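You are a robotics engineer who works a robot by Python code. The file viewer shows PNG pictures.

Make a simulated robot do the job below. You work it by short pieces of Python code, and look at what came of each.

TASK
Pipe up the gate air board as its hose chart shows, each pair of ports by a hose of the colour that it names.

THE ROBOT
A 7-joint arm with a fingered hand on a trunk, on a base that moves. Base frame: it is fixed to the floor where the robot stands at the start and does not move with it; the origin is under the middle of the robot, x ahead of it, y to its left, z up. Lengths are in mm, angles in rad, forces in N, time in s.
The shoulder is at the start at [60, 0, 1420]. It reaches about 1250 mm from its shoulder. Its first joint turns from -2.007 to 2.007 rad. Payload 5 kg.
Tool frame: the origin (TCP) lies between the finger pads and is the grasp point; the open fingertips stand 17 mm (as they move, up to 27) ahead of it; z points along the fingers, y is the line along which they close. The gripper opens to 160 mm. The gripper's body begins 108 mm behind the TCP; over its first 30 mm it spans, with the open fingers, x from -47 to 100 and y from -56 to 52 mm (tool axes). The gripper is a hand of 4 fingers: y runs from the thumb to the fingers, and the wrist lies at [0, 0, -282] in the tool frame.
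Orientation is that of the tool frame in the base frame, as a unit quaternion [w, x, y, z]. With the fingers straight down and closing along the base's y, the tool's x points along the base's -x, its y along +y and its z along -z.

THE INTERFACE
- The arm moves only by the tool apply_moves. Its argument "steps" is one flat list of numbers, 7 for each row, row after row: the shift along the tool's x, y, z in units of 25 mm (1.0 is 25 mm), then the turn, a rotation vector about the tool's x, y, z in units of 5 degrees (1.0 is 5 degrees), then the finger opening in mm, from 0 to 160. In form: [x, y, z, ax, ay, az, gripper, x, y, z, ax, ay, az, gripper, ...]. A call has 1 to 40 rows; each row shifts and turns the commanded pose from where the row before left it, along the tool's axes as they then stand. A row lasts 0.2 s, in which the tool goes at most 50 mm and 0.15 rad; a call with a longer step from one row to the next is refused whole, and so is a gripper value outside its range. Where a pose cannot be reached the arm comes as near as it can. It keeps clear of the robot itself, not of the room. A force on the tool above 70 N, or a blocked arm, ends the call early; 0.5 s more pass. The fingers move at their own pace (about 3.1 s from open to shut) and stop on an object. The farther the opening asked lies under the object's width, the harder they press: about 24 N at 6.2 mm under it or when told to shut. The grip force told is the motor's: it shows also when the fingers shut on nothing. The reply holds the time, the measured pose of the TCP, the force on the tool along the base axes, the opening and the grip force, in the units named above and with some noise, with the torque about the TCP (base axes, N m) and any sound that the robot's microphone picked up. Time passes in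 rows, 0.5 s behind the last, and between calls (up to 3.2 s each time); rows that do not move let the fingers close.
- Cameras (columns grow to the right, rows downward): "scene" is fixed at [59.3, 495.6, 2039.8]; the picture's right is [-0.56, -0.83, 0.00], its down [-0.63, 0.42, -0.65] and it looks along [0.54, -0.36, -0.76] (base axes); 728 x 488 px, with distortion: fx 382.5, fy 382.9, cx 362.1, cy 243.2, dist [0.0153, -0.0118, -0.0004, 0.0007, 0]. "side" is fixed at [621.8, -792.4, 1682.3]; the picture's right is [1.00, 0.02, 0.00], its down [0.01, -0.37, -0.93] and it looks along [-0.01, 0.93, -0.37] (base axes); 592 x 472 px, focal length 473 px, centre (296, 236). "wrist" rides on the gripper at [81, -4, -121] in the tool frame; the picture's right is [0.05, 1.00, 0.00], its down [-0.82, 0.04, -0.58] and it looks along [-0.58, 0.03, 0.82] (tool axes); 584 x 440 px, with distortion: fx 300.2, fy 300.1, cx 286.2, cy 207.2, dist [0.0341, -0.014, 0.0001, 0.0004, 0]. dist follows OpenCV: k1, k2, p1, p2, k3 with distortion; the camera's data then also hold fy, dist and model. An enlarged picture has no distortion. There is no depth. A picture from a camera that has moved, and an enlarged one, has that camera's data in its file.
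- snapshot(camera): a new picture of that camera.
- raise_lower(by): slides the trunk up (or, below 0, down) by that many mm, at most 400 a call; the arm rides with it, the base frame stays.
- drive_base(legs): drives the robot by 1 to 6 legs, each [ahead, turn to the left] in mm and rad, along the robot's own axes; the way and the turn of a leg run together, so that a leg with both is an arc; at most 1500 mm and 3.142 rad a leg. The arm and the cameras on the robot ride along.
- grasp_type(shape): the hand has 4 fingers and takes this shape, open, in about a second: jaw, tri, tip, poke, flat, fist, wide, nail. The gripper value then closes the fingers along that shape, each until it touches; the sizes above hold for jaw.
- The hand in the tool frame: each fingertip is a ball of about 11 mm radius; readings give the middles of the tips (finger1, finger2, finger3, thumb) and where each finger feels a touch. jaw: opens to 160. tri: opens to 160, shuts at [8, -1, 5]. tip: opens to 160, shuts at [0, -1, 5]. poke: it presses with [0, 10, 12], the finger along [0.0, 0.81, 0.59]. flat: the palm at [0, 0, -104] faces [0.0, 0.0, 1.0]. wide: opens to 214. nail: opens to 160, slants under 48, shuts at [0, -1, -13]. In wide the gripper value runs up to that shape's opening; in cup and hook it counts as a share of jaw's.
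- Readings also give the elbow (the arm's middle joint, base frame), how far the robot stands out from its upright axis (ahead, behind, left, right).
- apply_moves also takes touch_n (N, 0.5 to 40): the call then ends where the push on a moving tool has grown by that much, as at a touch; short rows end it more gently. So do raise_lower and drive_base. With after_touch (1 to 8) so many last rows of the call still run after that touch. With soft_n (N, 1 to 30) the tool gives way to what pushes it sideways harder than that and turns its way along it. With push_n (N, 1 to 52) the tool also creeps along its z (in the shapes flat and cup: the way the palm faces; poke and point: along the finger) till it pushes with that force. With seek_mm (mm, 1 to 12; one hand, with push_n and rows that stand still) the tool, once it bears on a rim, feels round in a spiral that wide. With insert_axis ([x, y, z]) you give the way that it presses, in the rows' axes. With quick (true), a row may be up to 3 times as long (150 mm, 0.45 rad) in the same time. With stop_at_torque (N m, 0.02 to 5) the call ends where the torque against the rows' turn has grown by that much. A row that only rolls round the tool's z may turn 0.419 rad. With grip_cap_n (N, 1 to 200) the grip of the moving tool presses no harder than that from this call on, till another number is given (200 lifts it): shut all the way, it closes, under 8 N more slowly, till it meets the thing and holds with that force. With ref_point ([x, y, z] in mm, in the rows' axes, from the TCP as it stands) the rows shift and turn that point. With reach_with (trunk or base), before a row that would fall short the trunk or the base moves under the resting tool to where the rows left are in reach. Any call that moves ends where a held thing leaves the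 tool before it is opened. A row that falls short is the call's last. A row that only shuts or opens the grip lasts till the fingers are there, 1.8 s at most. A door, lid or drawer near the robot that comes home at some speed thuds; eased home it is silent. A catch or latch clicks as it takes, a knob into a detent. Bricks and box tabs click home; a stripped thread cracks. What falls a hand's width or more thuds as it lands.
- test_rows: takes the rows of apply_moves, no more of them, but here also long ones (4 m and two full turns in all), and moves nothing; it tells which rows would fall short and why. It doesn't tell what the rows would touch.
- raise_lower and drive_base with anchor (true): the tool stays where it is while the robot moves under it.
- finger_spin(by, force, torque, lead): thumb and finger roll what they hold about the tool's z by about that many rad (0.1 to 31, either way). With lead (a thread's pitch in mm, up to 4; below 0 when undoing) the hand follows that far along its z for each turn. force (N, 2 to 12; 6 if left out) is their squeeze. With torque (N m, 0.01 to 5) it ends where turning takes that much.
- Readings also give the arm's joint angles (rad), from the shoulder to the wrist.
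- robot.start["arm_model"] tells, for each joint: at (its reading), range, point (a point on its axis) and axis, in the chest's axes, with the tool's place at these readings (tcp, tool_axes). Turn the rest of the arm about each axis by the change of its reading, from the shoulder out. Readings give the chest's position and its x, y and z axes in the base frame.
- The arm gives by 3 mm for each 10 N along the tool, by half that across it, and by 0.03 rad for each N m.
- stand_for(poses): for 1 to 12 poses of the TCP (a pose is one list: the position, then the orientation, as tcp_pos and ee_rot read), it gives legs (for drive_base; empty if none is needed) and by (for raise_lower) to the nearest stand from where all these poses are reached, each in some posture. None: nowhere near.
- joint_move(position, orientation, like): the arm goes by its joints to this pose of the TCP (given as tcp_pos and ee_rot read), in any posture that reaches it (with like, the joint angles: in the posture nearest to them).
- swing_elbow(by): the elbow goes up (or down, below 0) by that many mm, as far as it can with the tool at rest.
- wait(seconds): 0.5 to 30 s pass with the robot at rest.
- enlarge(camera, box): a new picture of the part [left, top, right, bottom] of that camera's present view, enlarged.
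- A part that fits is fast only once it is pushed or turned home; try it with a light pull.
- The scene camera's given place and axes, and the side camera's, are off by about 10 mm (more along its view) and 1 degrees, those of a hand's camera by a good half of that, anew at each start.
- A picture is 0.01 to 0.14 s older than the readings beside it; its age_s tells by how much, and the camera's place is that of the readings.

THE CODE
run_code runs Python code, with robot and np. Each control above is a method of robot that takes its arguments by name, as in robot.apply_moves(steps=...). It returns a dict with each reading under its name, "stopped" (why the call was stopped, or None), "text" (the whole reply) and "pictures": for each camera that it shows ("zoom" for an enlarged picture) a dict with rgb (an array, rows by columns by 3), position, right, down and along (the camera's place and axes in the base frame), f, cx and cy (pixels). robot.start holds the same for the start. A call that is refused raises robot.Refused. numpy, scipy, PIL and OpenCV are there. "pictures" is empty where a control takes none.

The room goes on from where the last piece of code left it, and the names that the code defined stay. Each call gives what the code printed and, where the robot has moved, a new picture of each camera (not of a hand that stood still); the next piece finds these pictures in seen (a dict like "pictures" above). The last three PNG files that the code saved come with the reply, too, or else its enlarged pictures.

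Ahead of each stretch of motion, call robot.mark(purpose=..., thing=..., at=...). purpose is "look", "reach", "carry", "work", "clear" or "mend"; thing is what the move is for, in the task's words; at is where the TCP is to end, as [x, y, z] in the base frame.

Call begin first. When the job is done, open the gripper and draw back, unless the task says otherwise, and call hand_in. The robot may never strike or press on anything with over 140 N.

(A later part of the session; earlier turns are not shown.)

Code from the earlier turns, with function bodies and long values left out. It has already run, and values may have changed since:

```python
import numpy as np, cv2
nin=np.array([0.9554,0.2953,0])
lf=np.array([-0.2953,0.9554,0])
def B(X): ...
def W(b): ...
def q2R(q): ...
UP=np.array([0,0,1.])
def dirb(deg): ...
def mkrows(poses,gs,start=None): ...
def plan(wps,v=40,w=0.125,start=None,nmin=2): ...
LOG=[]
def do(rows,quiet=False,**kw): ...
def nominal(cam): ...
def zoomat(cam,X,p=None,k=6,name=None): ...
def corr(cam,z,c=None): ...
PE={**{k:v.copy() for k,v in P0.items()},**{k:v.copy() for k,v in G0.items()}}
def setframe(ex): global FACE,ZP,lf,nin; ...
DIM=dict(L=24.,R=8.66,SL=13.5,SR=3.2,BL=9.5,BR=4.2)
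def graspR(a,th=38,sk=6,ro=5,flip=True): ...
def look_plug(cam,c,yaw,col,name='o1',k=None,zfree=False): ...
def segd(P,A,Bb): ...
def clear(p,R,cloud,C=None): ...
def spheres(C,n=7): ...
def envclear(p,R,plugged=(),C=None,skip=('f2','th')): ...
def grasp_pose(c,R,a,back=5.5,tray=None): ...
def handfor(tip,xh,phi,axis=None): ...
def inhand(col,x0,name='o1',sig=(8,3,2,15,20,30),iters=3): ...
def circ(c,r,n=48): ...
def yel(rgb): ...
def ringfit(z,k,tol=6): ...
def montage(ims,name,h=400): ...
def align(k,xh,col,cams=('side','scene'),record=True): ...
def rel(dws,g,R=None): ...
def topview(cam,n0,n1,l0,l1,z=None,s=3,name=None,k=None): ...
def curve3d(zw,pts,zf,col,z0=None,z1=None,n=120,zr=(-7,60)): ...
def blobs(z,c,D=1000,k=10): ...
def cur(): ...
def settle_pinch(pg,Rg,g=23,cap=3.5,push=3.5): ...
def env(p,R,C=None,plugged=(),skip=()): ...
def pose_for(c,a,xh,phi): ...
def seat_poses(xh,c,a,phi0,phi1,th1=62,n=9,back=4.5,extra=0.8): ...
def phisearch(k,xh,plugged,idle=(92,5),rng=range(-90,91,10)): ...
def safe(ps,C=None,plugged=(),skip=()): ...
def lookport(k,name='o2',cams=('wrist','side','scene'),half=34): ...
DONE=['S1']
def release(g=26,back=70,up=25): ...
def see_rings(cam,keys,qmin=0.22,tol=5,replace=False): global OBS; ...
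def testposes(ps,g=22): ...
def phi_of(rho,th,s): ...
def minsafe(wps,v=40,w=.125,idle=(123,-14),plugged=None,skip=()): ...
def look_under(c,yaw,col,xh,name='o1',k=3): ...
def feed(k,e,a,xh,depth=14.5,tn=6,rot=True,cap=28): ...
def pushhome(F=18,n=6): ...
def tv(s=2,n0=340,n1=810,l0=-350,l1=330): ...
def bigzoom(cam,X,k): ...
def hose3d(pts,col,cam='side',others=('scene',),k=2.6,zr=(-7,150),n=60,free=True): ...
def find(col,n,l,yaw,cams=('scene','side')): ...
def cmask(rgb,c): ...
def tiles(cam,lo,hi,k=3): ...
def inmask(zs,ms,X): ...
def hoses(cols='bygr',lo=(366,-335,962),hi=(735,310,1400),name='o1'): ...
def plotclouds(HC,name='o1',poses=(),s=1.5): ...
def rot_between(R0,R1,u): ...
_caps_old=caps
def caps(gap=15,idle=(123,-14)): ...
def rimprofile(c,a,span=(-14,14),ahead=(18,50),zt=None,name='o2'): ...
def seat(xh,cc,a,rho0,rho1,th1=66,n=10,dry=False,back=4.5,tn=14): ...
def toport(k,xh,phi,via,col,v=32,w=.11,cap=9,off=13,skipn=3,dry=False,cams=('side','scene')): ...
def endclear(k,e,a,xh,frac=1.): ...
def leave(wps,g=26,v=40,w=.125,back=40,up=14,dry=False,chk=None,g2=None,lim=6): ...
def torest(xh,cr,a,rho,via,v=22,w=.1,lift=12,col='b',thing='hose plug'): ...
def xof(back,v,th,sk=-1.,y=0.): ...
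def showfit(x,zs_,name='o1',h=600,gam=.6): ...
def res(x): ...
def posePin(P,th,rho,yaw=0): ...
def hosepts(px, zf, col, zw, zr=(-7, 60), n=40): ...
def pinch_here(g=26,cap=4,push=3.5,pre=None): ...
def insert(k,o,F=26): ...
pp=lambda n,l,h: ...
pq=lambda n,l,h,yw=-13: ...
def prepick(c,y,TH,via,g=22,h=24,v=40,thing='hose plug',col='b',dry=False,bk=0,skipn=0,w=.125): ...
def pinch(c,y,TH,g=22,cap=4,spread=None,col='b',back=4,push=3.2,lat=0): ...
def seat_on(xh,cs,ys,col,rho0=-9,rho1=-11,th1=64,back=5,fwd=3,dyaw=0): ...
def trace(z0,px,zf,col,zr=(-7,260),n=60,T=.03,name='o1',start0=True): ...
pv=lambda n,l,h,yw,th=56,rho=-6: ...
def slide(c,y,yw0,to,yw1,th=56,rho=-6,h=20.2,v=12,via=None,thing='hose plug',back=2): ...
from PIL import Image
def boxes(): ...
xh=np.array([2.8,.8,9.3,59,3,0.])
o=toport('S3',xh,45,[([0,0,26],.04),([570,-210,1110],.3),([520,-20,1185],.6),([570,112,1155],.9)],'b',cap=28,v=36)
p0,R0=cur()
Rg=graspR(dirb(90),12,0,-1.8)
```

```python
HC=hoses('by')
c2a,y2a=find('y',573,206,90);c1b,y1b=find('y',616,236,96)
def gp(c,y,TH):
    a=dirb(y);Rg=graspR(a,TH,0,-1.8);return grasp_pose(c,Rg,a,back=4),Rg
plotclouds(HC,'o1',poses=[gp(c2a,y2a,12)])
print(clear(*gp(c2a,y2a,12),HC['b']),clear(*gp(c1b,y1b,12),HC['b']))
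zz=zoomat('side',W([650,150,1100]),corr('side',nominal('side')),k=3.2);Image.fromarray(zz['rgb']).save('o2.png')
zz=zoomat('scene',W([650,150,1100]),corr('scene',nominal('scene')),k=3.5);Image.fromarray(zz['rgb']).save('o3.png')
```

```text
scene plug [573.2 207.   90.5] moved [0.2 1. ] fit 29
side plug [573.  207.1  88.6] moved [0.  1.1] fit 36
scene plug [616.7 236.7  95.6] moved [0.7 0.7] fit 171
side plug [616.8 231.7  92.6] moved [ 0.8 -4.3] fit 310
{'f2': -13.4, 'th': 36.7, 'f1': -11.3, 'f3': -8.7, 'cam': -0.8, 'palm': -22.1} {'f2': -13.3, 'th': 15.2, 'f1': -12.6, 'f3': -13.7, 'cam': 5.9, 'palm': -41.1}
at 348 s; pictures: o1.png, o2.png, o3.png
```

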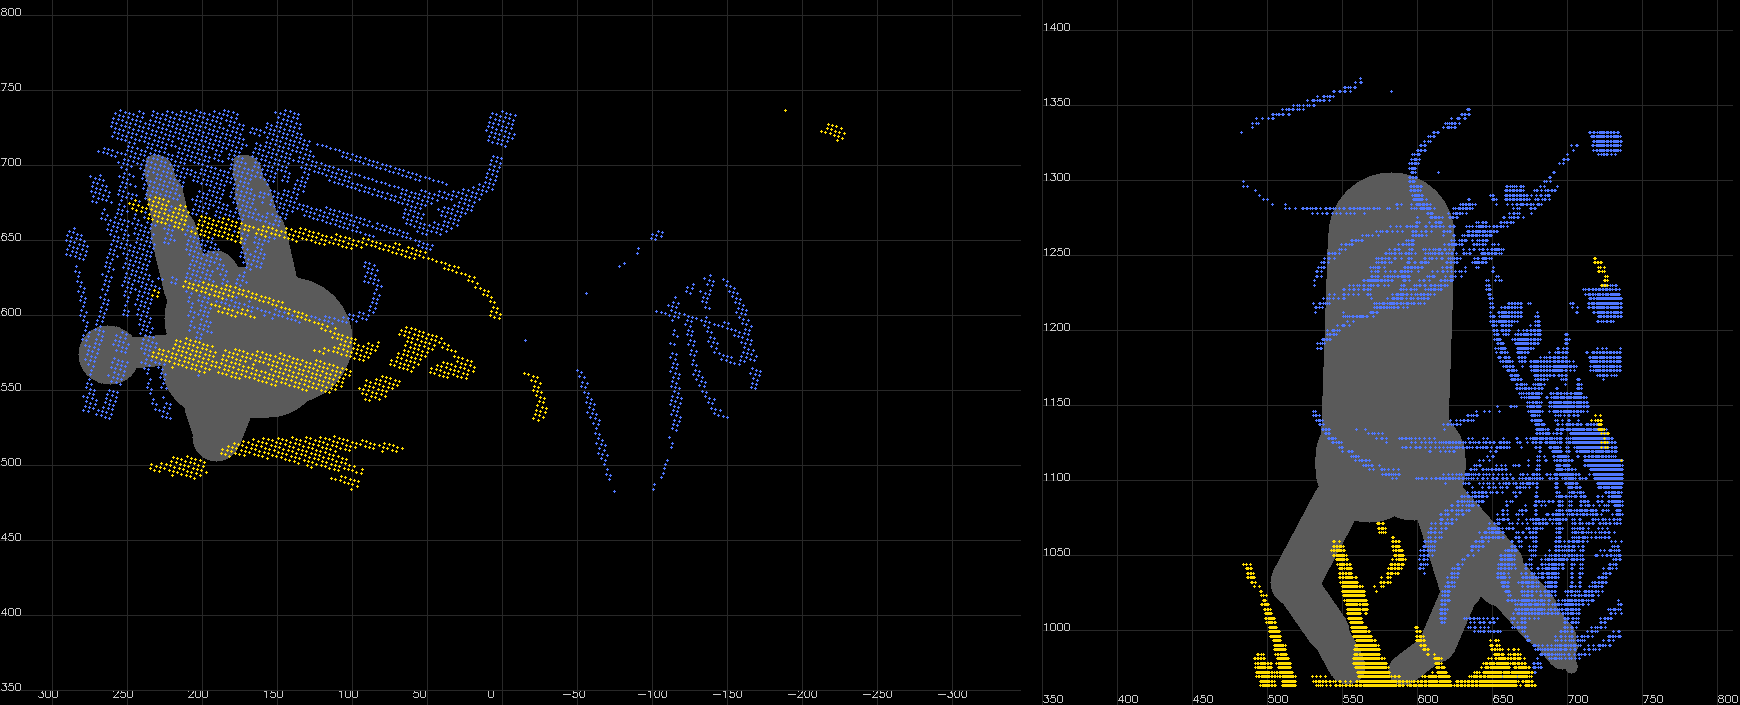

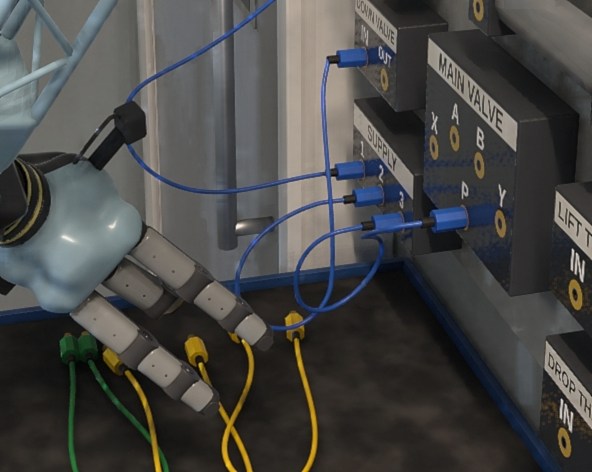

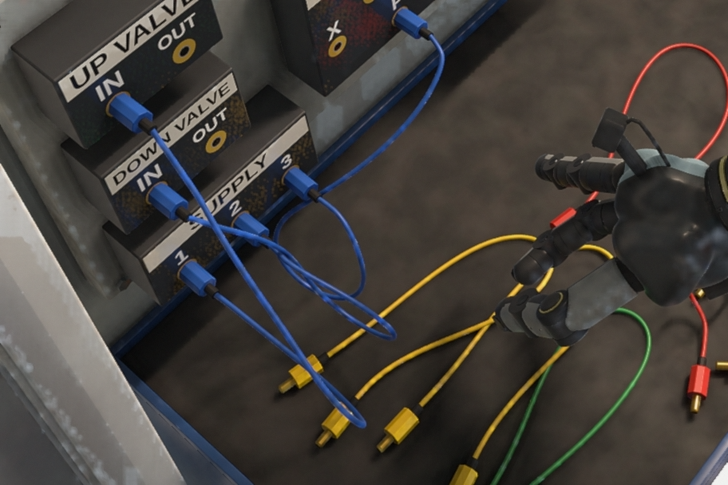

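```python
ims=[]
for cam,X,k in [('wrist',W([578,60,965]),3.5),('side',W([578,60,965]),8),('scene',W([578,60,965]),8)]:
    z=zoomat(cam,X,corr(cam,nominal(cam)),k=k);ims.append(z['rgb'])
montage(ims,'o1',h=480)
for order in [['Y'],['DO','Y'],['X','DO','Y'],['UO','X','DO','Y']]:
    phisearch(order[0],np.array([3,.8,9.6,59,-2,0]),DONE+order[1:],idle=(94,4.5))
print()
for order in [['X'],['UO','X'],['Y','X','UO'],['DO','Y','X','UO']]:
    phisearch(order[0],np.array([3,.8,9.6,59,-2,0]),DONE+order[1:],idle=(94,4.5))
```

```text
Y -90:-2(f1/main) -80:-0(f1/main) -70:-2(th/P) -60:-6(th/P) -50:-3(th/P) -40:3(th/P) -30:2(f1/lift) -20:-6(f1/lift) -10:-9(f1/lift) 0:-9(f1/lift) 10:-9(f1/lift) 20:-2(f1/lift) 30:1(f1/drop) 40:-7(f1/drop) 50:-2(f1/drop) 60:8(f1/drop) 70:20(f1/drop) 80:26(th/main) 90:26(th/main)
DO -90:-6(f1/up) -80:-8(f1/up) -70:-12(th/DI) -60:-13(th/DI) -50:-12(th/DI) -40:-12(th/DI) -30:-14(th/DI) -20:-9(th/DI) -10:0(th/DI) 0:-1(f1/main) 10:-2(f1/main) 20:-2(f1/main) 30:2(f1/main) 40:-3(f1/sup) 50:-9(f1/sup) 60:-9(f1/sup) 70:-9(f1/sup) 80:-9(f1/sup) 90:-9(f1/sup)
X -90:-2(f1/main) -80:-0(f1/main) -70:-1(f1/main) -60:-4(f1/main) -50:-8(f1/main) -40:-9(f1/main) -30:-9(f1/main) -20:-9(f1/main) -10:-9(f1/main) 0:-9(f1/main) 10:-9(f1/main) 20:-9(f1/main) 30:-11(f3/P) 40:-5(f1/main) 50:3(f1/P) 60:-2(f1/P) 70:-7(f1/P) 80:-12(f1/P) 90:-13(f1/P)
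UO -90:5(th/UI) -80:-4(th/UI) -70:-12(th/UI) -60:-13(th/UI) -50:-12(th/UI) -40:-12(th/UI) -30:-14(th/UI) -20:-9(th/UI) -10:-0(th/UI) 0:6(th/UI) 10:12(th/UI) 20:10(f1/main) 30:2(f1/main) 40:8(f1/main) 50:16(f1/main) 60:6(f3/DO) 70:0(f3/DO) 80:-5(f1/down) 90:-9(f1/down)

X -90:-2(f1/main) -80:-0(f1/main) -70:-1(f1/main) -60:-4(f1/main) -50:-8(f1/main) -40:-9(f1/main) -30:-9(f1/main) -20:-9(f1/main) -10:-9(f1/main) 0:-9(f1/main) 10:-9(f1/main) 20:-9(f1/main) 30:-11(f3/P) 40:-5(f1/main) 50:3(f1/P) 60:-2(f1/P) 70:-7(f1/P) 80:-12(f1/P) 90:-13(f1/P)
UO -90:5(th/UI) -80:-4(th/UI) -70:-12(th/UI) -60:-13(th/UI) -50:-12(th/UI) -40:-12(th/UI) -30:-14(th/UI) -20:-9(th/UI) -10:-0(th/UI) 0:6(th/UI) 10:12(th/UI) 20:10(f1/main) 30:2(f1/main) 40:8(f1/main) 50:16(f1/main) 60:22(f3/down) 70:10(f1/down) 80:-5(f1/down) 90:-9(f1/down)
Y -90:-2(f1/main) -80:-0(f1/main) -70:-2(th/P) -60:-6(th/P) -50:-3(th/P) -40:3(th/P) -30:2(f1/lift) -20:-6(f1/lift) -10:-9(f1/lift) 0:-9(f1/lift) 10:-9(f1/lift) 20:-2(f1/lift) 30:1(f1/drop) 40:-7(f1/drop) 50:-2(f1/drop) 60:8(f1/drop) 70:20(f1/drop) 80:26(th/main) 90:26(th/main)
DO -90:-6(f1/up) -80:-8(f1/up) -70:-12(th/DI) -60:-13(th/DI) -50:-12(f1/UO) -40:-16(f1/UO) -30:-14(th/DI) -20:-9(th/DI) -10:0(th/DI) 0:-1(f1/main) 10:-2(f1/main) 20:-2(f1/main) 30:2(f1/main) 40:-3(f1/sup) 50:-9(f1/sup) 60:-9(f1/sup) 70:-9(f1/sup) 80:-9(f1/sup) 90:-9(f1/sup)
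at 348 s; pictures: o1.png
```

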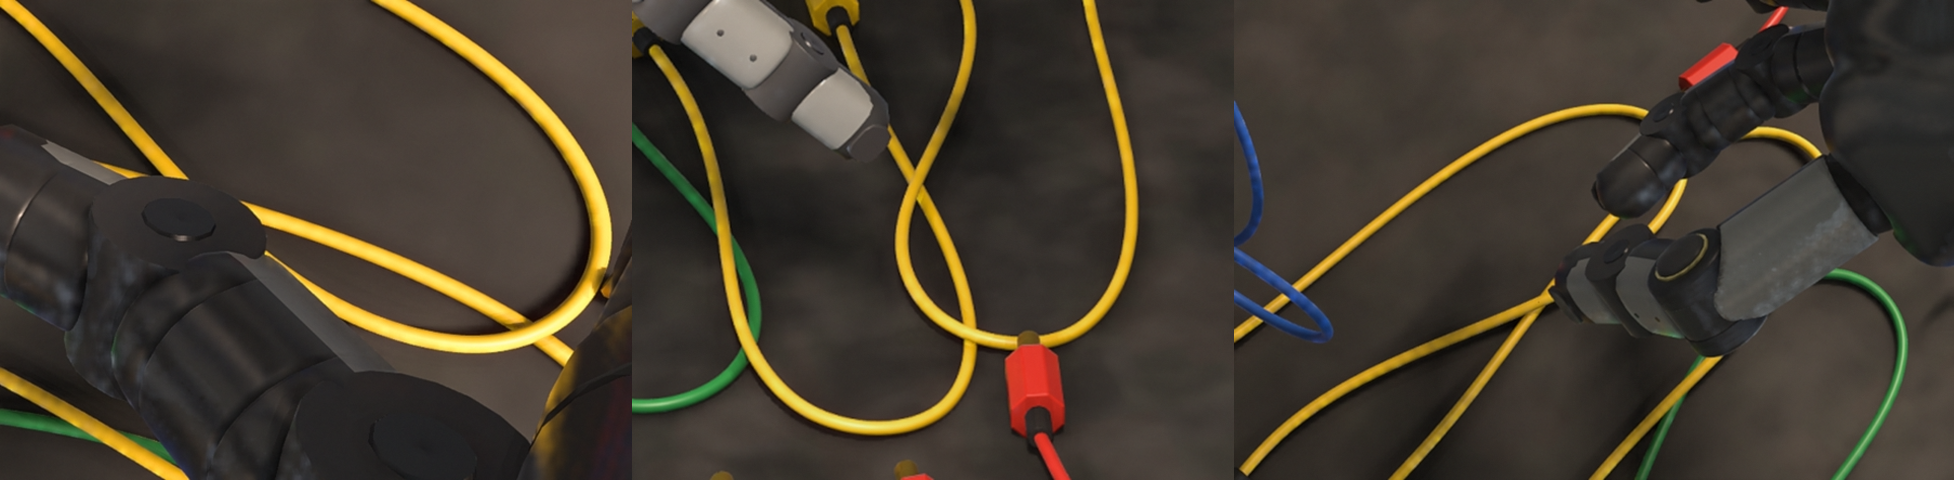

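```python
print(_caps_old(15,(94,4.5)))
def best(k,plugged,sk=-5,th=60,back=5.5,top=4):
    xh=xof(back,.8,th,sk,.8);out=[]
    for phi in range(-100,101,5):
        p,R=handfor(PE[k]+nin*DIM['SL'],xh,phi);out.append((phi,)+envclear(p,R,plugged,caps(idle=(94,4.5))))
    loc=[o for i,o in enumerate(out) if o[1]>=max(x[1] for x in out[max(0,i-2):i+3])]
    loc.sort(key=lambda o:-o[1]);return ' '.join('%d:%.0f(%s/%s)'%o for o in loc[:top])
for order in [['Y','DO','X','UO','TI','B','TO','CAP','LI','A','LO','ROD'],['B','A','Y','X']]:
    pl=list(DONE)
    for k in order: print(k,best(k,pl));pl.append(k)
    print()
```

```text
{'f2': [(array([ 0. , 17.5,  6. ]), array([  0. ,  39.5, -12.6]), 10), (array([  0. ,  39.5, -12.6]), array([  0. ,  54. , -51.5]), 12), (array([  0. ,  54. , -51.5]), array([   0.,   36., -105.]), 14)], 'th': [(array([  0., -20.,   4.]), array([  0. , -33.5, -19. ]), 12), (array([  0. , -33.5, -19. ]), array([  0., -57., -52.]), 14), (array([  0., -57., -52.]), array([   0.,  -30., -108.]), 16)], 'f1': [(array([30. , 94. ,  4.5]), array([ 30.  ,  91.92, -19.8 ]), 9.5), (array([ 30.  ,  91.92, -19.8 ]), array([ 30.  ,  73.04, -57.36]), 12), (array([ 30.  ,  73.04, -57.36]), array([  30.,   40., -105.]), 15), (array([33.        , 94.76756361, 13.46720949]), array([27.        , 94.76756361, 13.46720949]), 4)], 'f3': [(array([-30. ,  94. ,   4.5]), array([-30.  ,  91.92, -19.8 ]), 9.5), (array([-30.  ,  91.92, -19.8 ]), array([-30.  ,  73.04, -57.36]), 12), (array([-30.  ,  73.04, -57.36]), array([ -30.,   40., -105.]), 15), (array([-27.        ,  94.76756361,  13.46720949]), array([-33.        ,  94.76756361,  13.46720949]), 4)], 'cam': [(array([  86.,   -4., -125.]), array([  45.,    0., -140.]), 16)], 'palm': [(array([ -18.,  -10., -135.]), array([  18.,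  -10., -135.]), 36), (array([ -18.,   20., -135.]), array([  18.,   20., -135.]), 34), (array([   0.,    0., -150.]), array([   0.,    0., -290.]), 42), (array([ -55.,    0., -135.]), array([ -45.,    0., -165.]), 12)]}
Y 100:25(th/main) 70:24(th/main) 75:24(th/main) 80:24(th/main)
DO 30:6(f1/sup) -10:3(th/DI) -100:-4(f1/up) -95:-4(f1/up)
X -85:4(f1/main) -80:4(f1/main) 45:2(f1/P) 100:-0(f1/P)
UO 45:17(f1/main) 10:14(th/UI) -100:11(th/UI) 70:4(f1/down)
TI 40:24(th/drop) 45:24(th/drop) 50:24(th/drop) 55:24(th/drop)
B -15:18(f1/main) -60:13(th/X) 85:-4(f2/Y) 55:-9(f2/Y)
TO 25:24(th/drop) 30:24(th/drop) 35:24(th/drop) 40:24(th/drop)
CAP -40:30(th/cap) -80:28(th/cap) 25:16(f1/main) 0:6(f1/tube)
LI -55:19(f1/rod) -85:10(f1/rod) 25:6(f1/lift) -15:-4(f1/lift)
A 95:0(f2/P) -40:-1(f1/CAP) -15:-4(f1/main) 0:-5(f3/Y)
LO 25:24(th/lift) 30:24(th/lift) 35:24(th/lift) 40:24(th/lift)
ROD -40:31(th/rod) -95:30(th/rod) 0:28(f1/tube) 65:-4(f1/lift)

B -5:22(f1/lift) 20:22(f1/lift) -55:16(f1/main) 75:12(f1/main)
A -95:22(th/P) -50:8(f1/cap) 95:0(f2/P) -20:-4(f1/main)
Y 100:25(th/main) -40:5(th/P) -90:2(th/P) 25:0(th/B)
X -85:4(f1/main) -80:4(f1/main) 100:-1(th/A) -45:-4(f1/main)
at 348 s; pictures: none, as the robot has not moved
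```

```python
import itertools
REST=['Y','DO','X','UO','TI','B','TO','CAP','LI','A','LO','ROD'];PH=list(range(-100,101,5))
def table(sk=-5,th=60):
    xh=xof(5.5,.8,th,sk,.8);T={}
    sp=spheres(caps(idle=(94,4.5)));S=np.array([s[1] for s in sp]);rr=np.array([s[2] for s in sp])
    for k in REST:
        T[k]={'0':[]}
        for phi in PH:
            p,R=handfor(PE[k]+nin*DIM['SL'],xh,phi);T[k]['0'].append(envclear(p,R,DONE,caps(idle=(94,4.5)))[0])
            X=p+S@R.T;X=np.stack([X@nin,X@lf,X[:,2]],1)
            for j in REST:
                if j==k: continue
                b=B(PE[j]);T[k].setdefault(j,[]).append(min((segd(X,A,Bb)-rr-r0).min() for A,Bb,r0 in [(b,b-[24,0,0],8.5),(b,b-[36,0,0],4)]))
    return T
T=table()
def bc(k,pl): 
    v=np.min([T[k]['0']]+[T[k][j] for j in pl],axis=0);i=v.argmax();return round(float(v[i]),1),PH[i]
pairs={'yX':('X','UO'),'yY':('Y','DO'),'gB':('B','TI'),'gC':('CAP','TO'),'rA':('A','LI'),'rR':('ROD','LO')}
res_=[]
for perm in itertools.permutations(pairs):
    pl=[];sc=[]
    for h in perm:
        for k in pairs[h]: sc.append((k,)+bc(k,pl));pl.append(k)
    res_.append((sum(min(12,s[1]) for s in sc)+3*min(s[1] for s in sc),perm,sc))
res_.sort(key=lambda x:-x[0])
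for x in res_[:4]: print(round(x[0]),x[1],x[2])
for x in [x for x in res_ if x[1][0][0]=='y'][:3]: print(round(x[0]),x[1],x[2])
for x in [x for x in res_ if x[1][0][0]=='y' and x[1][1][0]=='y'][:3]: print(round(x[0]),x[1],x[2])
for k in REST: print(k,bc(k,[]),{j:bc(k,[j]) for j in REST if j!=k and bc(k,[j])[0]<min(12,bc(k,[])[0])})
```

```text
140 ('yX', 'yY', 'gB', 'gC', 'rA', 'rR') [('X', 3.6, -85), ('UO', 24.1, 55), ('Y', 24.7, 100), ('DO', 5.9, 30), ('B', 18.2, -15), ('TI', 24.1, 40), ('CAP', 30.2, -40), ('TO', 24.1, 25), ('A', 12.4, -100), ('LI', 24.2, -100), ('ROD', 31.1, -40), ('LO', 24.1, 25)]
140 ('yX', 'yY', 'gB', 'gC', 'rR', 'rA') [('X', 3.6, -85), ('UO', 24.1, 55), ('Y', 24.7, 100), ('DO', 5.9, 30), ('B', 18.2, -15), ('TI', 24.1, 40), ('CAP', 30.2, -40), ('TO', 24.1, 25), ('ROD', 31.1, -40), ('LO', 24.8, -65), ('A', 12.4, -100), ('LI', 24.2, -100)]
140 ('yX', 'yY', 'gB', 'rA', 'gC', 'rR') [('X', 3.6, -85), ('UO', 24.1, 55), ('Y', 24.7, 100), ('DO', 5.9, 30), ('B', 18.2, -15), ('TI', 24.1, 40), ('A', 12.4, -100), ('LI', 24.2, -100), ('CAP', 30.2, -40), ('TO', 24.1, 25), ('ROD', 31.1, -40), ('LO', 24.1, 25)]
140 ('yX', 'yY', 'gB', 'rA', 'rR', 'gC') [('X', 3.6, -85), ('UO', 24.1, 55), ('Y', 24.7, 100), ('DO', 5.9, 30), ('B', 18.2, -15), ('TI', 24.1, 40), ('A', 12.4, -100), ('LI', 24.2, -100), ('ROD', 31.1, -40), ('LO', 24.1, 25), ('CAP', 30.2, -40), ('TO', 24.1, 25)]
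140 ('yX', 'yY', 'gB', 'gC', 'rA', 'rR') [('X', 3.6, -85), ('UO', 24.1, 55), ('Y', 24.7, 100), ('DO', 5.9, 30), ('B', 18.2, -15), ('TI', 24.1, 40), ('CAP', 30.2, -40), ('TO', 24.1, 25), ('A', 12.4, -100), ('LI', 24.2, -100), ('ROD', 31.1, -40), ('LO', 24.1, 25)]
140 ('yX', 'yY', 'gB', 'gC', 'rR', 'rA') [('X', 3.6, -85), ('UO', 24.1, 55), ('Y', 24.7, 100), ('DO', 5.9, 30), ('B', 18.2, -15), ('TI', 24.1, 40), ('CAP', 30.2, -40), ('TO', 24.1, 25), ('ROD', 31.1, -40), ('LO', 24.8, -65), ('A', 12.4, -100), ('LI', 24.2, -100)]
140 ('yX', 'yY', 'gB', 'rA', 'gC', 'rR') [('X', 3.6, -85), ('UO', 24.1, 55), ('Y', 24.7, 100), ('DO', 5.9, 30), ('B', 18.2, -15), ('TI', 24.1, 40), ('A', 12.4, -100), ('LI', 24.2, -100), ('CAP', 30.2, -40), ('TO', 24.1, 25), ('ROD', 31.1, -40), ('LO', 24.1, 25)]
140 ('yX', 'yY', 'gB', 'gC', 'rA', 'rR') [('X', 3.6, -85), ('UO', 24.1, 55), ('Y', 24.7, 100), ('DO', 5.9, 30), ('B', 18.2, -15), ('TI', 24.1, 40), ('CAP', 30.2, -40), ('TO', 24.1, 25), ('A', 12.4, -100), ('LI', 24.2, -100), ('ROD', 31.1, -40), ('LO', 24.1, 25)]
140 ('yX', 'yY', 'gB', 'gC', 'rR', 'rA') [('X', 3.6, -85), ('UO', 24.1, 55), ('Y', 24.7, 100), ('DO', 5.9, 30), ('B', 18.2, -15), ('TI', 24.1, 40), ('CAP', 30.2, -40), ('TO', 24.1, 25), ('ROD', 31.1, -40), ('LO', 24.8, -65), ('A', 12.4, -100), ('LI', 24.2, -100)]
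140 ('yX', 'yY', 'gB', 'rA', 'gC', 'rR') [('X', 3.6, -85), ('UO', 24.1, 55), ('Y', 24.7, 100), ('DO', 5.9, 30), ('B', 18.2, -15), ('TI', 24.1, 40), ('A', 12.4, -100), ('LI', 24.2, -100), ('CAP', 30.2, -40), ('TO', 24.1, 25), ('ROD', 31.1, -40), ('LO', 24.1, 25)]
Y (24.7, 100) {}
DO (5.9, 30) {}
X (3.6, -85) {}
UO (24.1, 55) {}
TI (24.1, 40) {}
B (21.9, -5) {}
TO (24.1, -35) {}
CAP (30.2, -40) {}
LI (24.2, -100) {}
A (21.8, -95) {}
LO (24.8, -65) {}
ROD (31.1, -40) {}
at 348 s; pictures: none, as the robot has not moved
```

```python
TH=15
o=prepick(c2a,y2a,TH,[([478,160,1060],.7),([500,198,1014],1)],thing='yellow hose plug',col='y',v=30)
```

```text
path 16 15 (1.2, 'f1/S2') at grasp {'f2': (6.5, 'tray'), 'th': (7.9, 'tray'), 'f1': (10.0, 'S2'), 'f3': (13.3, 'tray'), 'cam': (76.2, 'DI'), 'palm': (32.5, 'S3')}
not moved
at 348 s; pictures: none, as the robot has not moved
```

```python
SOFT=[False]
def envclear(p,R,plugged=(),C=None,skip=('f2','th')):
    sp=spheres(C or caps());nm=[s[0] for s in sp];X=p+np.array([s[1] for s in sp])@R.T;X=np.stack([X@nin,X@lf,X[:,2]],1);rr=np.array([s[2] for s in sp])
    best=(1e9,'','');tipm=np.array([s[0] in skip and s[1][2]>-20 for s in sp])
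    for k,(lo,hi) in boxes().items():
        d=np.linalg.norm(np.maximum(0,np.maximum(lo-X,X-hi)),axis=1)-np.maximum(0,np.minimum(X-lo,hi-X).min(1))-rr
        if k not in('frame','tray'): d=np.where(tipm,1e9,d)
        i=d.argmin()
        if d[i]<best[0]: best=(round(d[i],1),nm[i],k)
    for k in plugged:
        b=B(PE[k])
        for A,Bb,r0 in [(b,b-[24,0,0],8.5),(b,b-[42,0,1],4)]+([(b-[42,0,1],b-[80,0,20],2.5)] if SOFT[0] else []):
            d=segd(X,A,Bb)-rr-r0;i=d.argmin()
            if d[i]<best[0]: best=(round(d[i],1),nm[i],k)
    return best
o=prepick(c2a,y2a,TH,[([478,160,1060],.7),([500,198,1012],1)],thing='yellow hose plug',col='y',v=30,h=21)
```

```text
path 16 15 (23.5, 'f2/tray') at grasp {'f2': (6.5, 'tray'), 'th': (7.9, 'tray'), 'f1': (28.8, 'tray'), 'f3': (13.3, 'tray'), 'cam': (106.9, 'S1'), 'palm': (62.6, 'S3')}
stopped: None | B [ 575.9  202.4 1000.1]
{'time': 351.6, 'tcp_pos': [489.6, 364.6, 1000.1], 'ft_force': [-1.1, 0.3, -0.5], 'wrist_torque': [-0.01, 0.0, -0.02], 'width': 22.9, 'grasp_force': 0.0, 'fingertips': [[30.1, 122.7, -14.4], [0.7, 20.9, 5.8], [-30.1, 123.9, -15.6], [0.0, -23.9, 4.3]], 'joint angles': [-0.307, 1.278, 0.297, 1.862, -0.785, 0.033, 0.873], 'elbow': [521.8, 160.5, 1714.7]}
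["joints allow a turn about the tool's z of: [4.189, -5.934]", 'stops so far: 1, the hardest at 77 N']
err [ 2.5  0.7 -0.3] [-0.14 -0.15  0.18]
wrist plug [574.3 206.9  89.4] moved [ 1.  -0.1] fit 17
at 352 s; pictures: scene, wrist, side, o1.png
```

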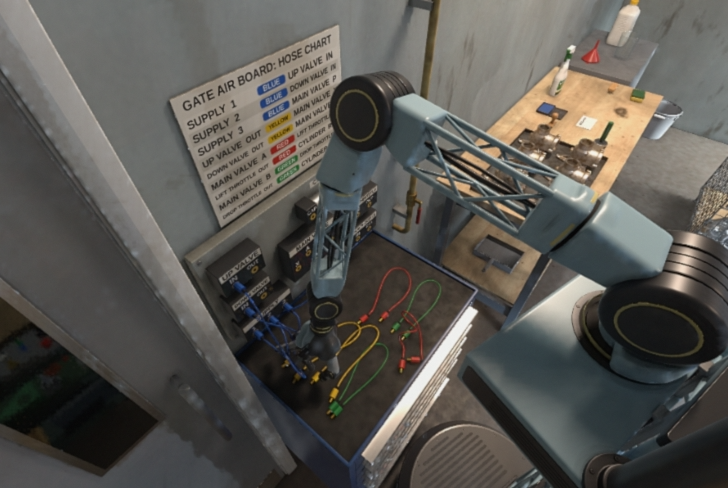

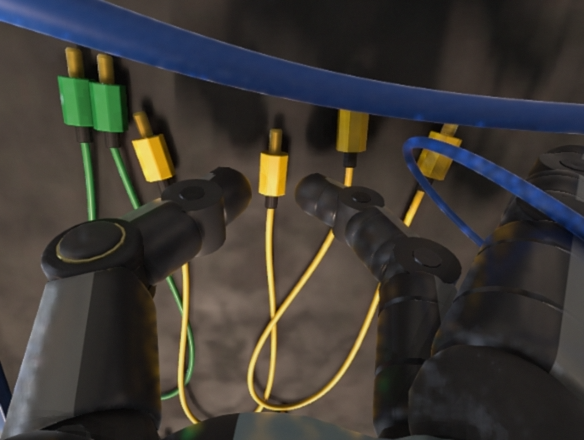

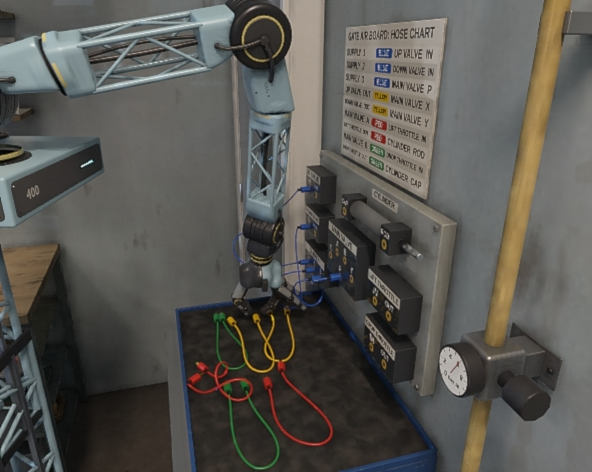

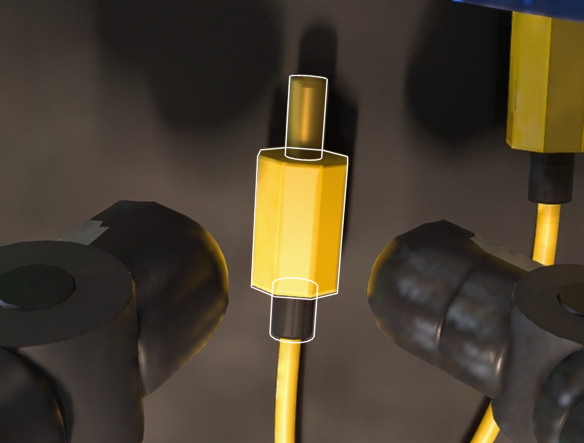

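```python
c,y=o
xh=pinch(c,y,TH,col='y')
c2b,y2b=look_plug('wrist',W([503,210,ZP]),108,'y',name='o2')
```

```text
down [573.1 202.  982.2] [0.0, -0.1, -0.3] []
stopped: None | B [573.4 201.1 978.9]
{'time': 355.0, 'tcp_pos': [487.6, 362.6, 978.9], 'ft_force': [0.3, 0.4, 3.1], 'wrist_torque': [0.06, -0.01, 0.02], 'width': 10.8, 'grasp_force': 3.8, 'fingertips': [[30.0, 116.2, -8.1], [0.6, 16.2, 6.1], [-29.8, 116.7, -7.8], [0.5, -17.9, 4.4]], 'joint angles': [-0.328, 1.312, 0.272, 1.841, -0.77, 0.002, 0.88], 'elbow': [522.7, 170.8, 1697.5]}
['mean force: [0.62, -0.11, 1.7]', 'touch: [-, [-2.8, 9.0, 10.1], -, [-1.8, -10.1, 10.9]]', "joints allow a turn about the tool's z of: [5.76, -5.934]", 'stops so far: 1, the hardest at 77 N']
x0 [ 2.5  0.  13.5 15.   0.   0. ]
in hand [ 1.4  0.1 12.9 14.3  0.2 10.4] fit 61 tip [573.  231.4 968.9] pitch 0.5 yaw 89.4
wrist plug [503.2 209.8 104.9] moved [ 0.2 -0.2] fit 35
at 355 s; pictures: scene, wrist, side, o1.png, o2.png
```

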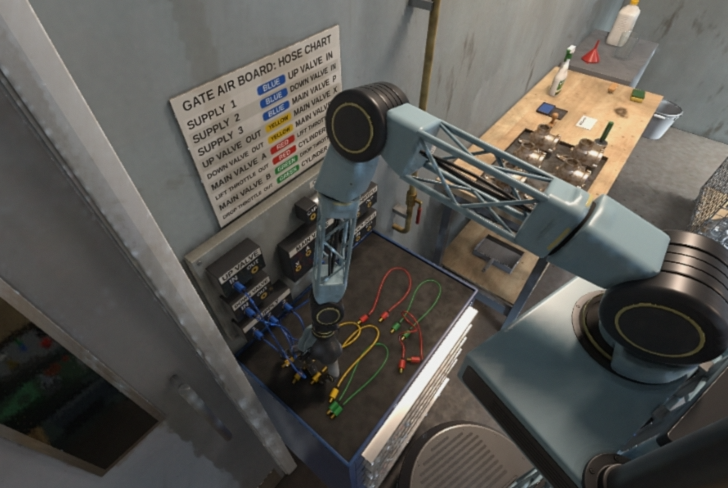

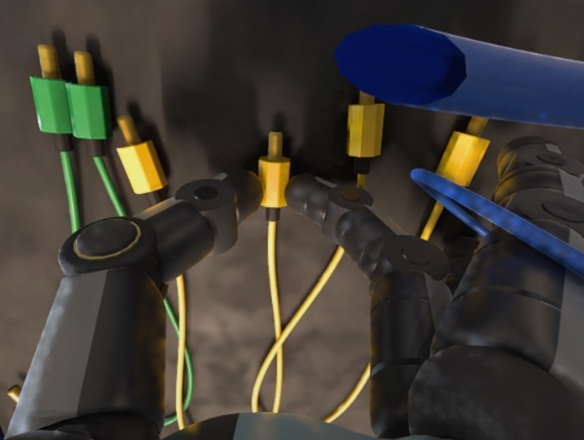

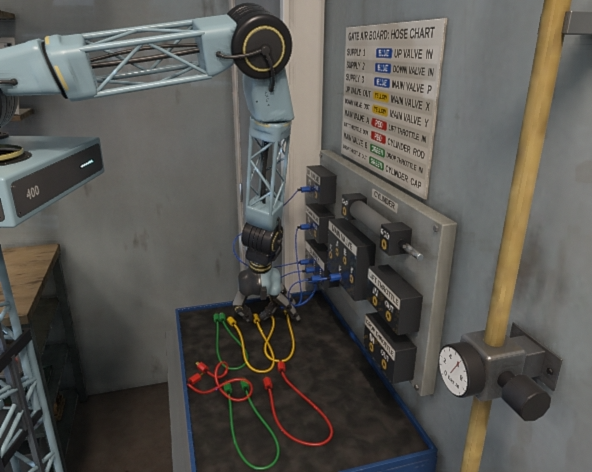

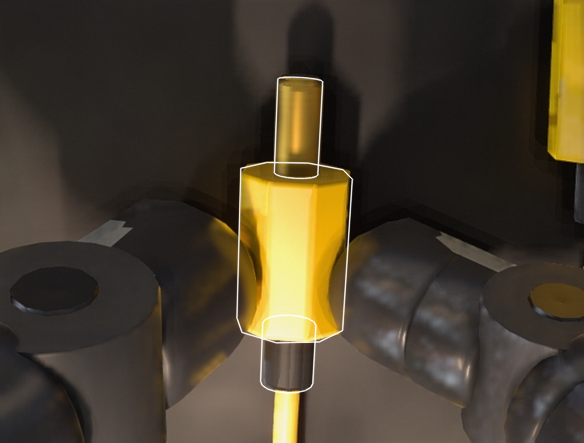

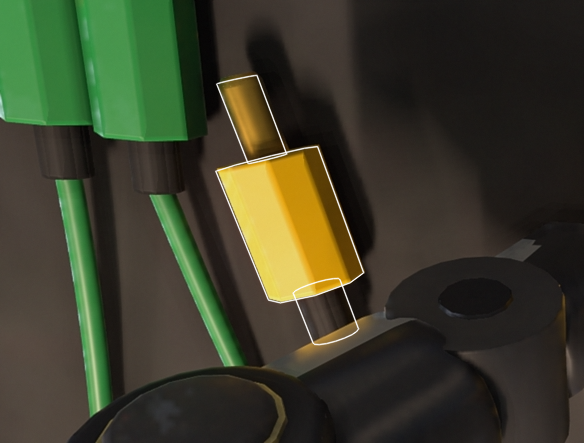

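```python
a=dirb(102)
xh2=torest(xh,c2b+a*2+UP*16.4,a,-10,[([556,174,1008],.3),([513,180,1010],.85)],v=16,col='y',thing='yellow hose plug')
if xh2 is not None: cs,ys=look_under(c2b,y2b,'y',xh2,name='o2')
```

```text
13 min 0 (15.1, 'f1/tray')
stopped: stopped in row 6: the held thing left the tool; the commanded pose is now the measured one | B [570.1 197.9 993.9]
{'time': 356.8, 'tcp_pos': [485.4, 358.6, 993.9], 'ft_force': [1.0, -1.3, 8.8], 'wrist_torque': [-0.04, -0.05, 0.01], 'width': 0.0, 'grasp_force': 0.1, 'fingertips': [[29.8, 123.9, -14.3], [0.2, 7.5, 4.6], [-29.9, 123.0, -12.9], [-0.2, -13.0, 4.9]], 'joint angles': [-0.325, 1.285, 0.267, 1.871, -0.764, -0.009, 0.874], 'elbow': [521.4, 167.8, 1712.7]}
['touch: [-, [-4.7, 2.7, 14.3], -, -]', "joints allow a turn about the tool's z of: [4.538, -4.887]", 'stops so far: 1, the hardest at 77 N', 'stopped in row 6: the held thing left the tool; the commanded pose is now the measured one']
at 357 s; pictures: scene, wrist, side
```

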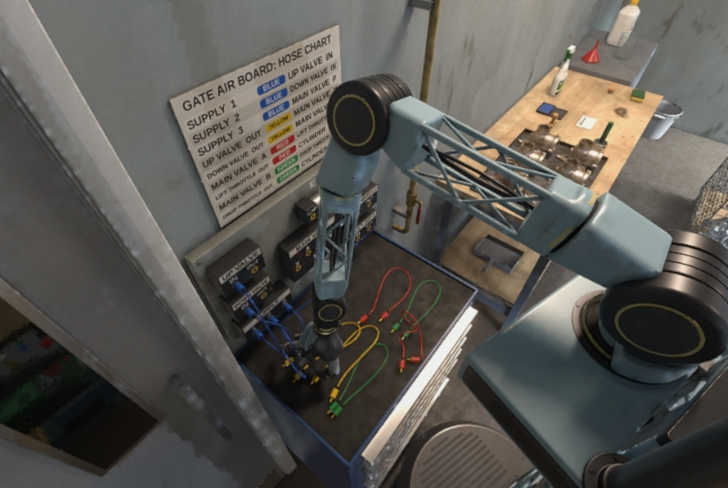

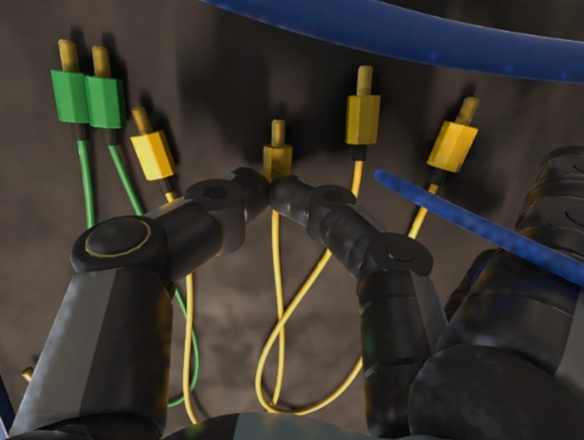

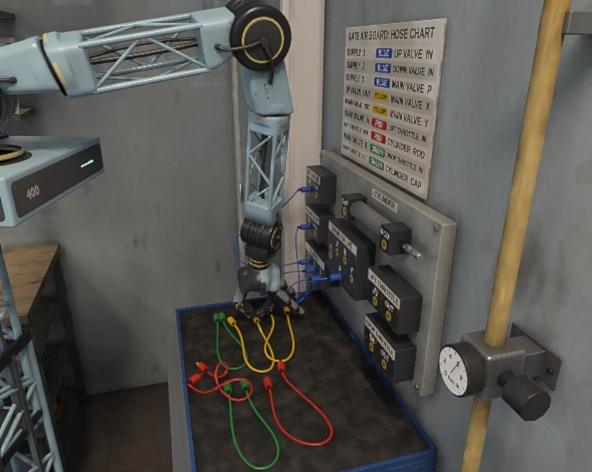

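```python
import linecache
ks=[k for k in linecache.cache if not k.endswith('.py')]
print(len(ks),ks[:3],ks[-3:])
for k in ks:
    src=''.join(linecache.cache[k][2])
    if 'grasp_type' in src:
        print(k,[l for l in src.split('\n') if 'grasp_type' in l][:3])
for i,r in enumerate(LOG):
    t=r['text']
    if 'mean force' in t and r['tcp_pos'][2]<990 and r['width']>0:
        nx=LOG[i+1] if i+1<len(LOG) else None
        R=q2R(r['ee_rot']);print(i,r['time'],'z',r['tcp_pos'][2],'w',r['width'],'F',r['grasp_force'],r['ft_force'][2],'tilt',np.degrees(np.arcsin(R[2,0])).round(0),'tips',r['fingertips'][1],r['fingertips'][3],'->',nx and (nx['width'],str(nx['stopped'])[:50]))
```

```text
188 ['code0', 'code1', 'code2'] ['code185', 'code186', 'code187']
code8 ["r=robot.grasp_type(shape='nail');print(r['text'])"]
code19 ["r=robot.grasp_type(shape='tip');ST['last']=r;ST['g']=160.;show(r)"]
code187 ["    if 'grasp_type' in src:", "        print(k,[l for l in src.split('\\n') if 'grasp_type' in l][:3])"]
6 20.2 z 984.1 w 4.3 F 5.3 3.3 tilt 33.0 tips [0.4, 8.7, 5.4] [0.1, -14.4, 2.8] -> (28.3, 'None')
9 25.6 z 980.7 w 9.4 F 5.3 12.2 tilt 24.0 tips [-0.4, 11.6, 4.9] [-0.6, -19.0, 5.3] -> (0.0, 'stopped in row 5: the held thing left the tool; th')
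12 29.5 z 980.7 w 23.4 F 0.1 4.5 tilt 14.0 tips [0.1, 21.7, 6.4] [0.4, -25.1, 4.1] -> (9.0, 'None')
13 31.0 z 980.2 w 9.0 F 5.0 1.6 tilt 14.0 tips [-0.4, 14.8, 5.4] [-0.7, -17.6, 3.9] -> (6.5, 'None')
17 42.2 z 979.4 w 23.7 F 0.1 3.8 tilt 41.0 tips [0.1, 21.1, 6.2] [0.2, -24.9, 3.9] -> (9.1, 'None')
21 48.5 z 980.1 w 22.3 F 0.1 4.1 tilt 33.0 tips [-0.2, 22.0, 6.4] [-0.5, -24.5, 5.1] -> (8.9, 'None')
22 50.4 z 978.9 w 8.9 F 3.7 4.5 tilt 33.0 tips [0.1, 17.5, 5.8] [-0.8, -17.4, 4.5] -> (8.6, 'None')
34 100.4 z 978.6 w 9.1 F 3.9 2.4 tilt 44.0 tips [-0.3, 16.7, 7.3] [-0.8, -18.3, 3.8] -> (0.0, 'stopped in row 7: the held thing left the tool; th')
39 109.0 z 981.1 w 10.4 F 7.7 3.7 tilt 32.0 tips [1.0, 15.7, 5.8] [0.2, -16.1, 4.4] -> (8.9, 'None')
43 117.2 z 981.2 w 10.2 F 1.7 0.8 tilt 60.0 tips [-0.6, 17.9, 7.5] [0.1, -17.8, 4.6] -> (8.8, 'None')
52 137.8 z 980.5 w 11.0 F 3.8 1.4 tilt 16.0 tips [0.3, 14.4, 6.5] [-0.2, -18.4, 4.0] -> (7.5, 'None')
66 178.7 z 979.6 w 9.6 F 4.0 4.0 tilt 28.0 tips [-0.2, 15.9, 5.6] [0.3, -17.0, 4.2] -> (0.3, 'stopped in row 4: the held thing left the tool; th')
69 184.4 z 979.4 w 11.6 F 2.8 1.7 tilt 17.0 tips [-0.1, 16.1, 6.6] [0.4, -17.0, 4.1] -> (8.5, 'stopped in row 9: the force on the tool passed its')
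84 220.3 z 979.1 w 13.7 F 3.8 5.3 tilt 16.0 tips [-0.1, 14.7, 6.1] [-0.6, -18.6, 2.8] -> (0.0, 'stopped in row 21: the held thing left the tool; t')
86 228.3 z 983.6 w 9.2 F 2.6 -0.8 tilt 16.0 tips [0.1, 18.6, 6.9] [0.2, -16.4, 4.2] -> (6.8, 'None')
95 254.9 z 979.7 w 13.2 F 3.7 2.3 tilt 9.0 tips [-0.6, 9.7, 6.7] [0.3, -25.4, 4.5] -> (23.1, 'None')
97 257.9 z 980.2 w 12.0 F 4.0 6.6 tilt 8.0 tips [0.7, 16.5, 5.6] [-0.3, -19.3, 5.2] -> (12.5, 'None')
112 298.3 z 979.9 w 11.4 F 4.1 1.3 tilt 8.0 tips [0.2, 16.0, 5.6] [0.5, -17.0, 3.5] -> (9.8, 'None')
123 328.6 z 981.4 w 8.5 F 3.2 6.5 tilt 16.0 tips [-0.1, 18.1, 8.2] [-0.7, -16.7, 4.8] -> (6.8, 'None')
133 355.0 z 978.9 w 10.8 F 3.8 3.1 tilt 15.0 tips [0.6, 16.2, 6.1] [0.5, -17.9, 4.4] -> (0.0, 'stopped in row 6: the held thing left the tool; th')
at 357 s; pictures: none, as the robot has not moved
```

```python
robot.mark(purpose='mend',thing='yellow hose plug that slipped',at=[float(x) for x in c])
TH=9;a=dirb(89.5);Rg=graspR(a,TH,0,-1.8);pg=grasp_pose(c,Rg,a,back=4);p0,R0=cur()
ps=[(p0+UP*4,R0)]+plan([(pg+UP*19,Rg)],v=6,w=.05,start=(p0+UP*4,R0));ps+=[ps[-1]]
r=do(mkrows(ps,[0]+[22]*(len(ps)-1),start=(p0,R0)))
o=look_plug('wrist',c,89.5,'y')
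```

```text
stopped: None | B [574.  203.9 996.2]
{'time': 358.5, 'tcp_pos': [487.3, 365.5, 996.2], 'ft_force': [-1.3, -0.3, -0.3], 'wrist_torque': [0.03, 0.03, -0.02], 'width': 23.1, 'grasp_force': 0.1, 'fingertips': [[30.4, 123.8, -15.3], [0.7, 21.6, 5.7], [-29.9, 123.0, -12.9], [0.6, -24.1, 4.2]], 'joint angles': [-0.442, 1.257, 0.208, 1.848, -0.707, 0.054, 0.927], 'elbow': [496.6, 214.8, 1724.1]}
["joints allow a turn about the tool's z of: [4.014, -4.538]", 'stops so far: 1, the hardest at 77 N']
wrist plug [574.9 207.1  90.5] moved [0.6 0.3] fit 16
at 358 s; pictures: scene, wrist, side, o1.png
```

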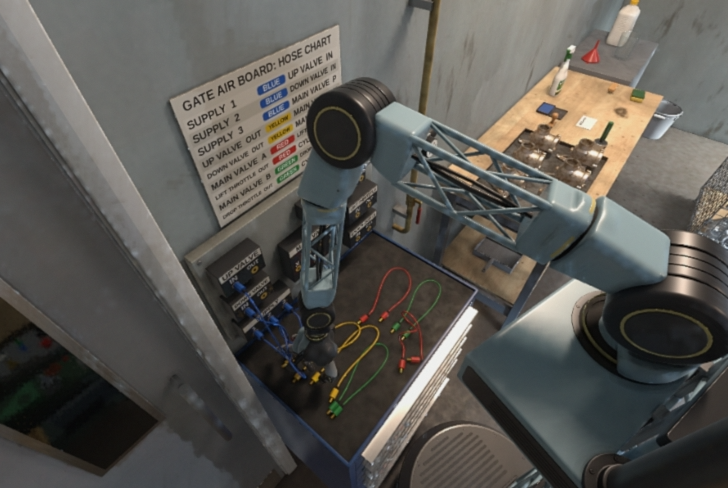

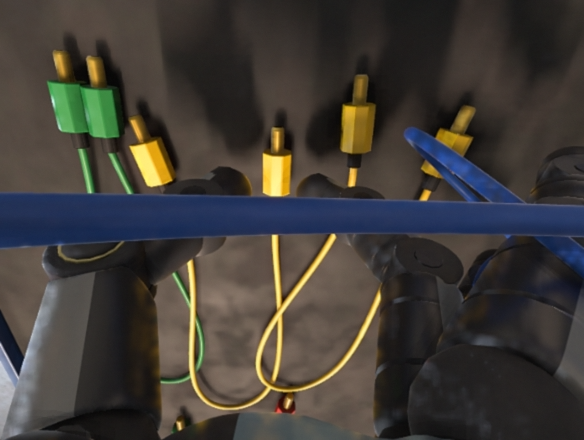

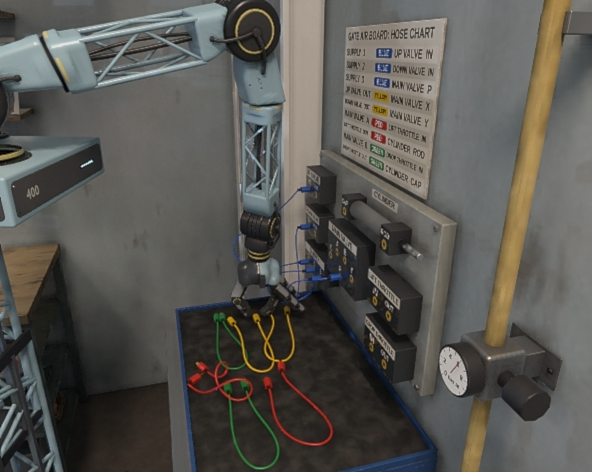

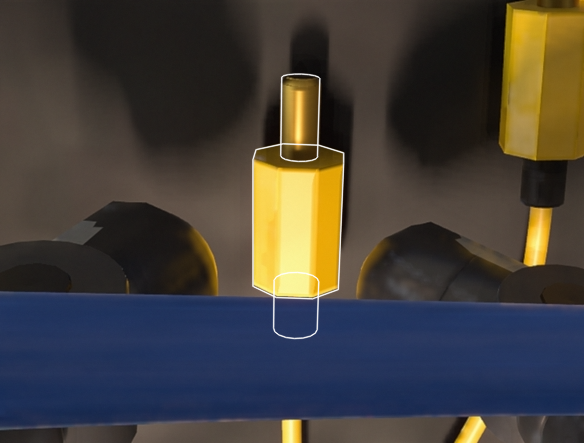

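```python
c,y=o
robot.mark(purpose='reach',thing='yellow hose plug',at=[float(x) for x in c])
xh=pinch(c,y,TH,col='y',cap=3,push=4,back=3)
```

```text
down [574.5 203.7 981.3] [-0.1, -0.3, -0.7] []
stopped: None | B [576.1 203.2 980.1]
{'time': 360.9, 'tcp_pos': [489.5, 365.4, 980.1], 'ft_force': [0.9, 2.0, 8.4], 'wrist_torque': [0.04, -0.06, -0.02], 'width': 12.9, 'grasp_force': 0.5, 'fingertips': [[30.4, 123.8, -15.3], [0.2, 19.8, 5.8], [-29.9, 123.0, -12.9], [0.0, -18.8, 3.9]], 'joint angles': [-0.445, 1.29, 0.202, 1.819, -0.717, 0.049, 0.906], 'elbow': [500.3, 216.8, 1707.6]}
['mean force: [1.02, 0.0, 3.19]', 'touch: [-, [-6.1, 16.2, 16.9], -, [-6.1, -16.5, 16.0]]', "joints allow a turn about the tool's z of: [4.014, -4.538]", 'stops so far: 1, the hardest at 77 N']
x0 [ 1.8  0.  12.3  9.   0.   0. ]
in hand [ 2.5  1.6 11.6  8.1  1.5 -0.2] fit 137 tip [577.8 233.4 969.4] pitch 0.9 yaw 89.2
at 361 s; pictures: scene, wrist, side, o1.png
```

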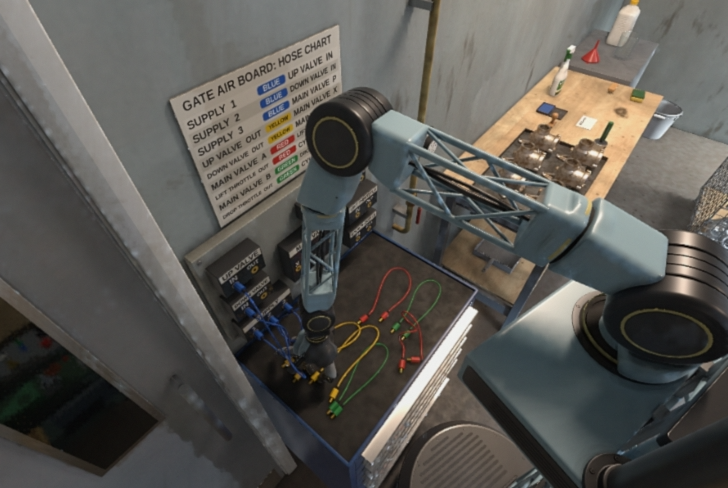

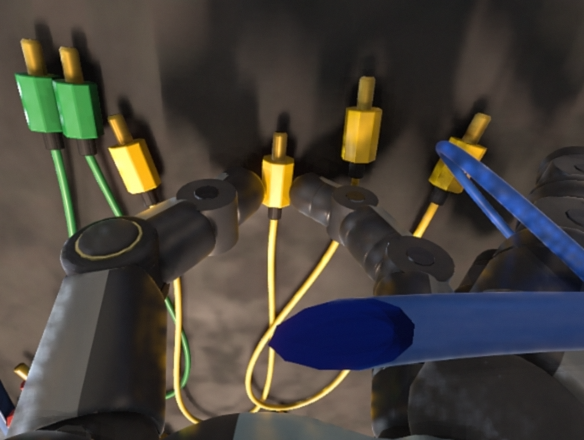

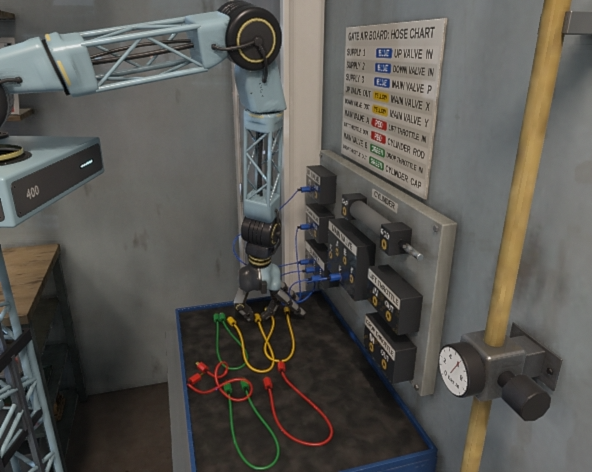

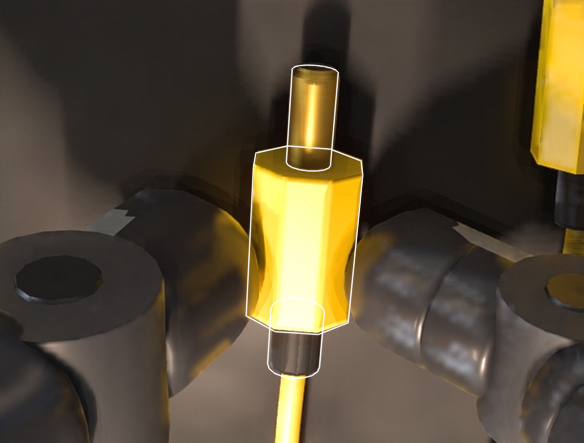

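```python
p,R=cur();dn=[float(x) for x in R.T@(-UP)]
r=do([0,0,0,0,0,0,0]*3,push_n=2,insert_axis=dn,grip_cap_n=4)
xh=inhand('y',xh,sig=(4,2,1.5,3,12,30))
```

```text
stopped: None | B [574.6 203.4 980.3]
{'time': 361.9, 'tcp_pos': [488.0, 365.2, 980.3], 'ft_force': [0.6, 0.4, 3.0], 'wrist_torque': [0.0, -0.06, 0.01], 'width': 10.6, 'grasp_force': 3.7, 'fingertips': [[30.7, 107.0, -2.2], [-0.9, 17.6, 6.6], [-30.6, 112.7, -4.7], [-0.1, -15.5, 4.3]], 'joint angles': [-0.44, 1.29, 0.206, 1.819, -0.717, 0.054, 0.904], 'elbow': [501.6, 216.7, 1708.4]}
['mean force: [0.81, 0.73, 2.99]', 'touch: [-, [-2.8, 11.8, 12.3], -, [-1.1, -5.9, 9.2]]', "joints allow a turn about the tool's z of: [4.014, -4.538]", 'stops so far: 1, the hardest at 77 N']
in hand [ 2.5  1.7 11.5  7.   0.8  7.1] fit 111 tip [577.  232.3 969.1] pitch 2.1 yaw 89.7
at 362 s; pictures: scene, wrist, side, o1.png
```

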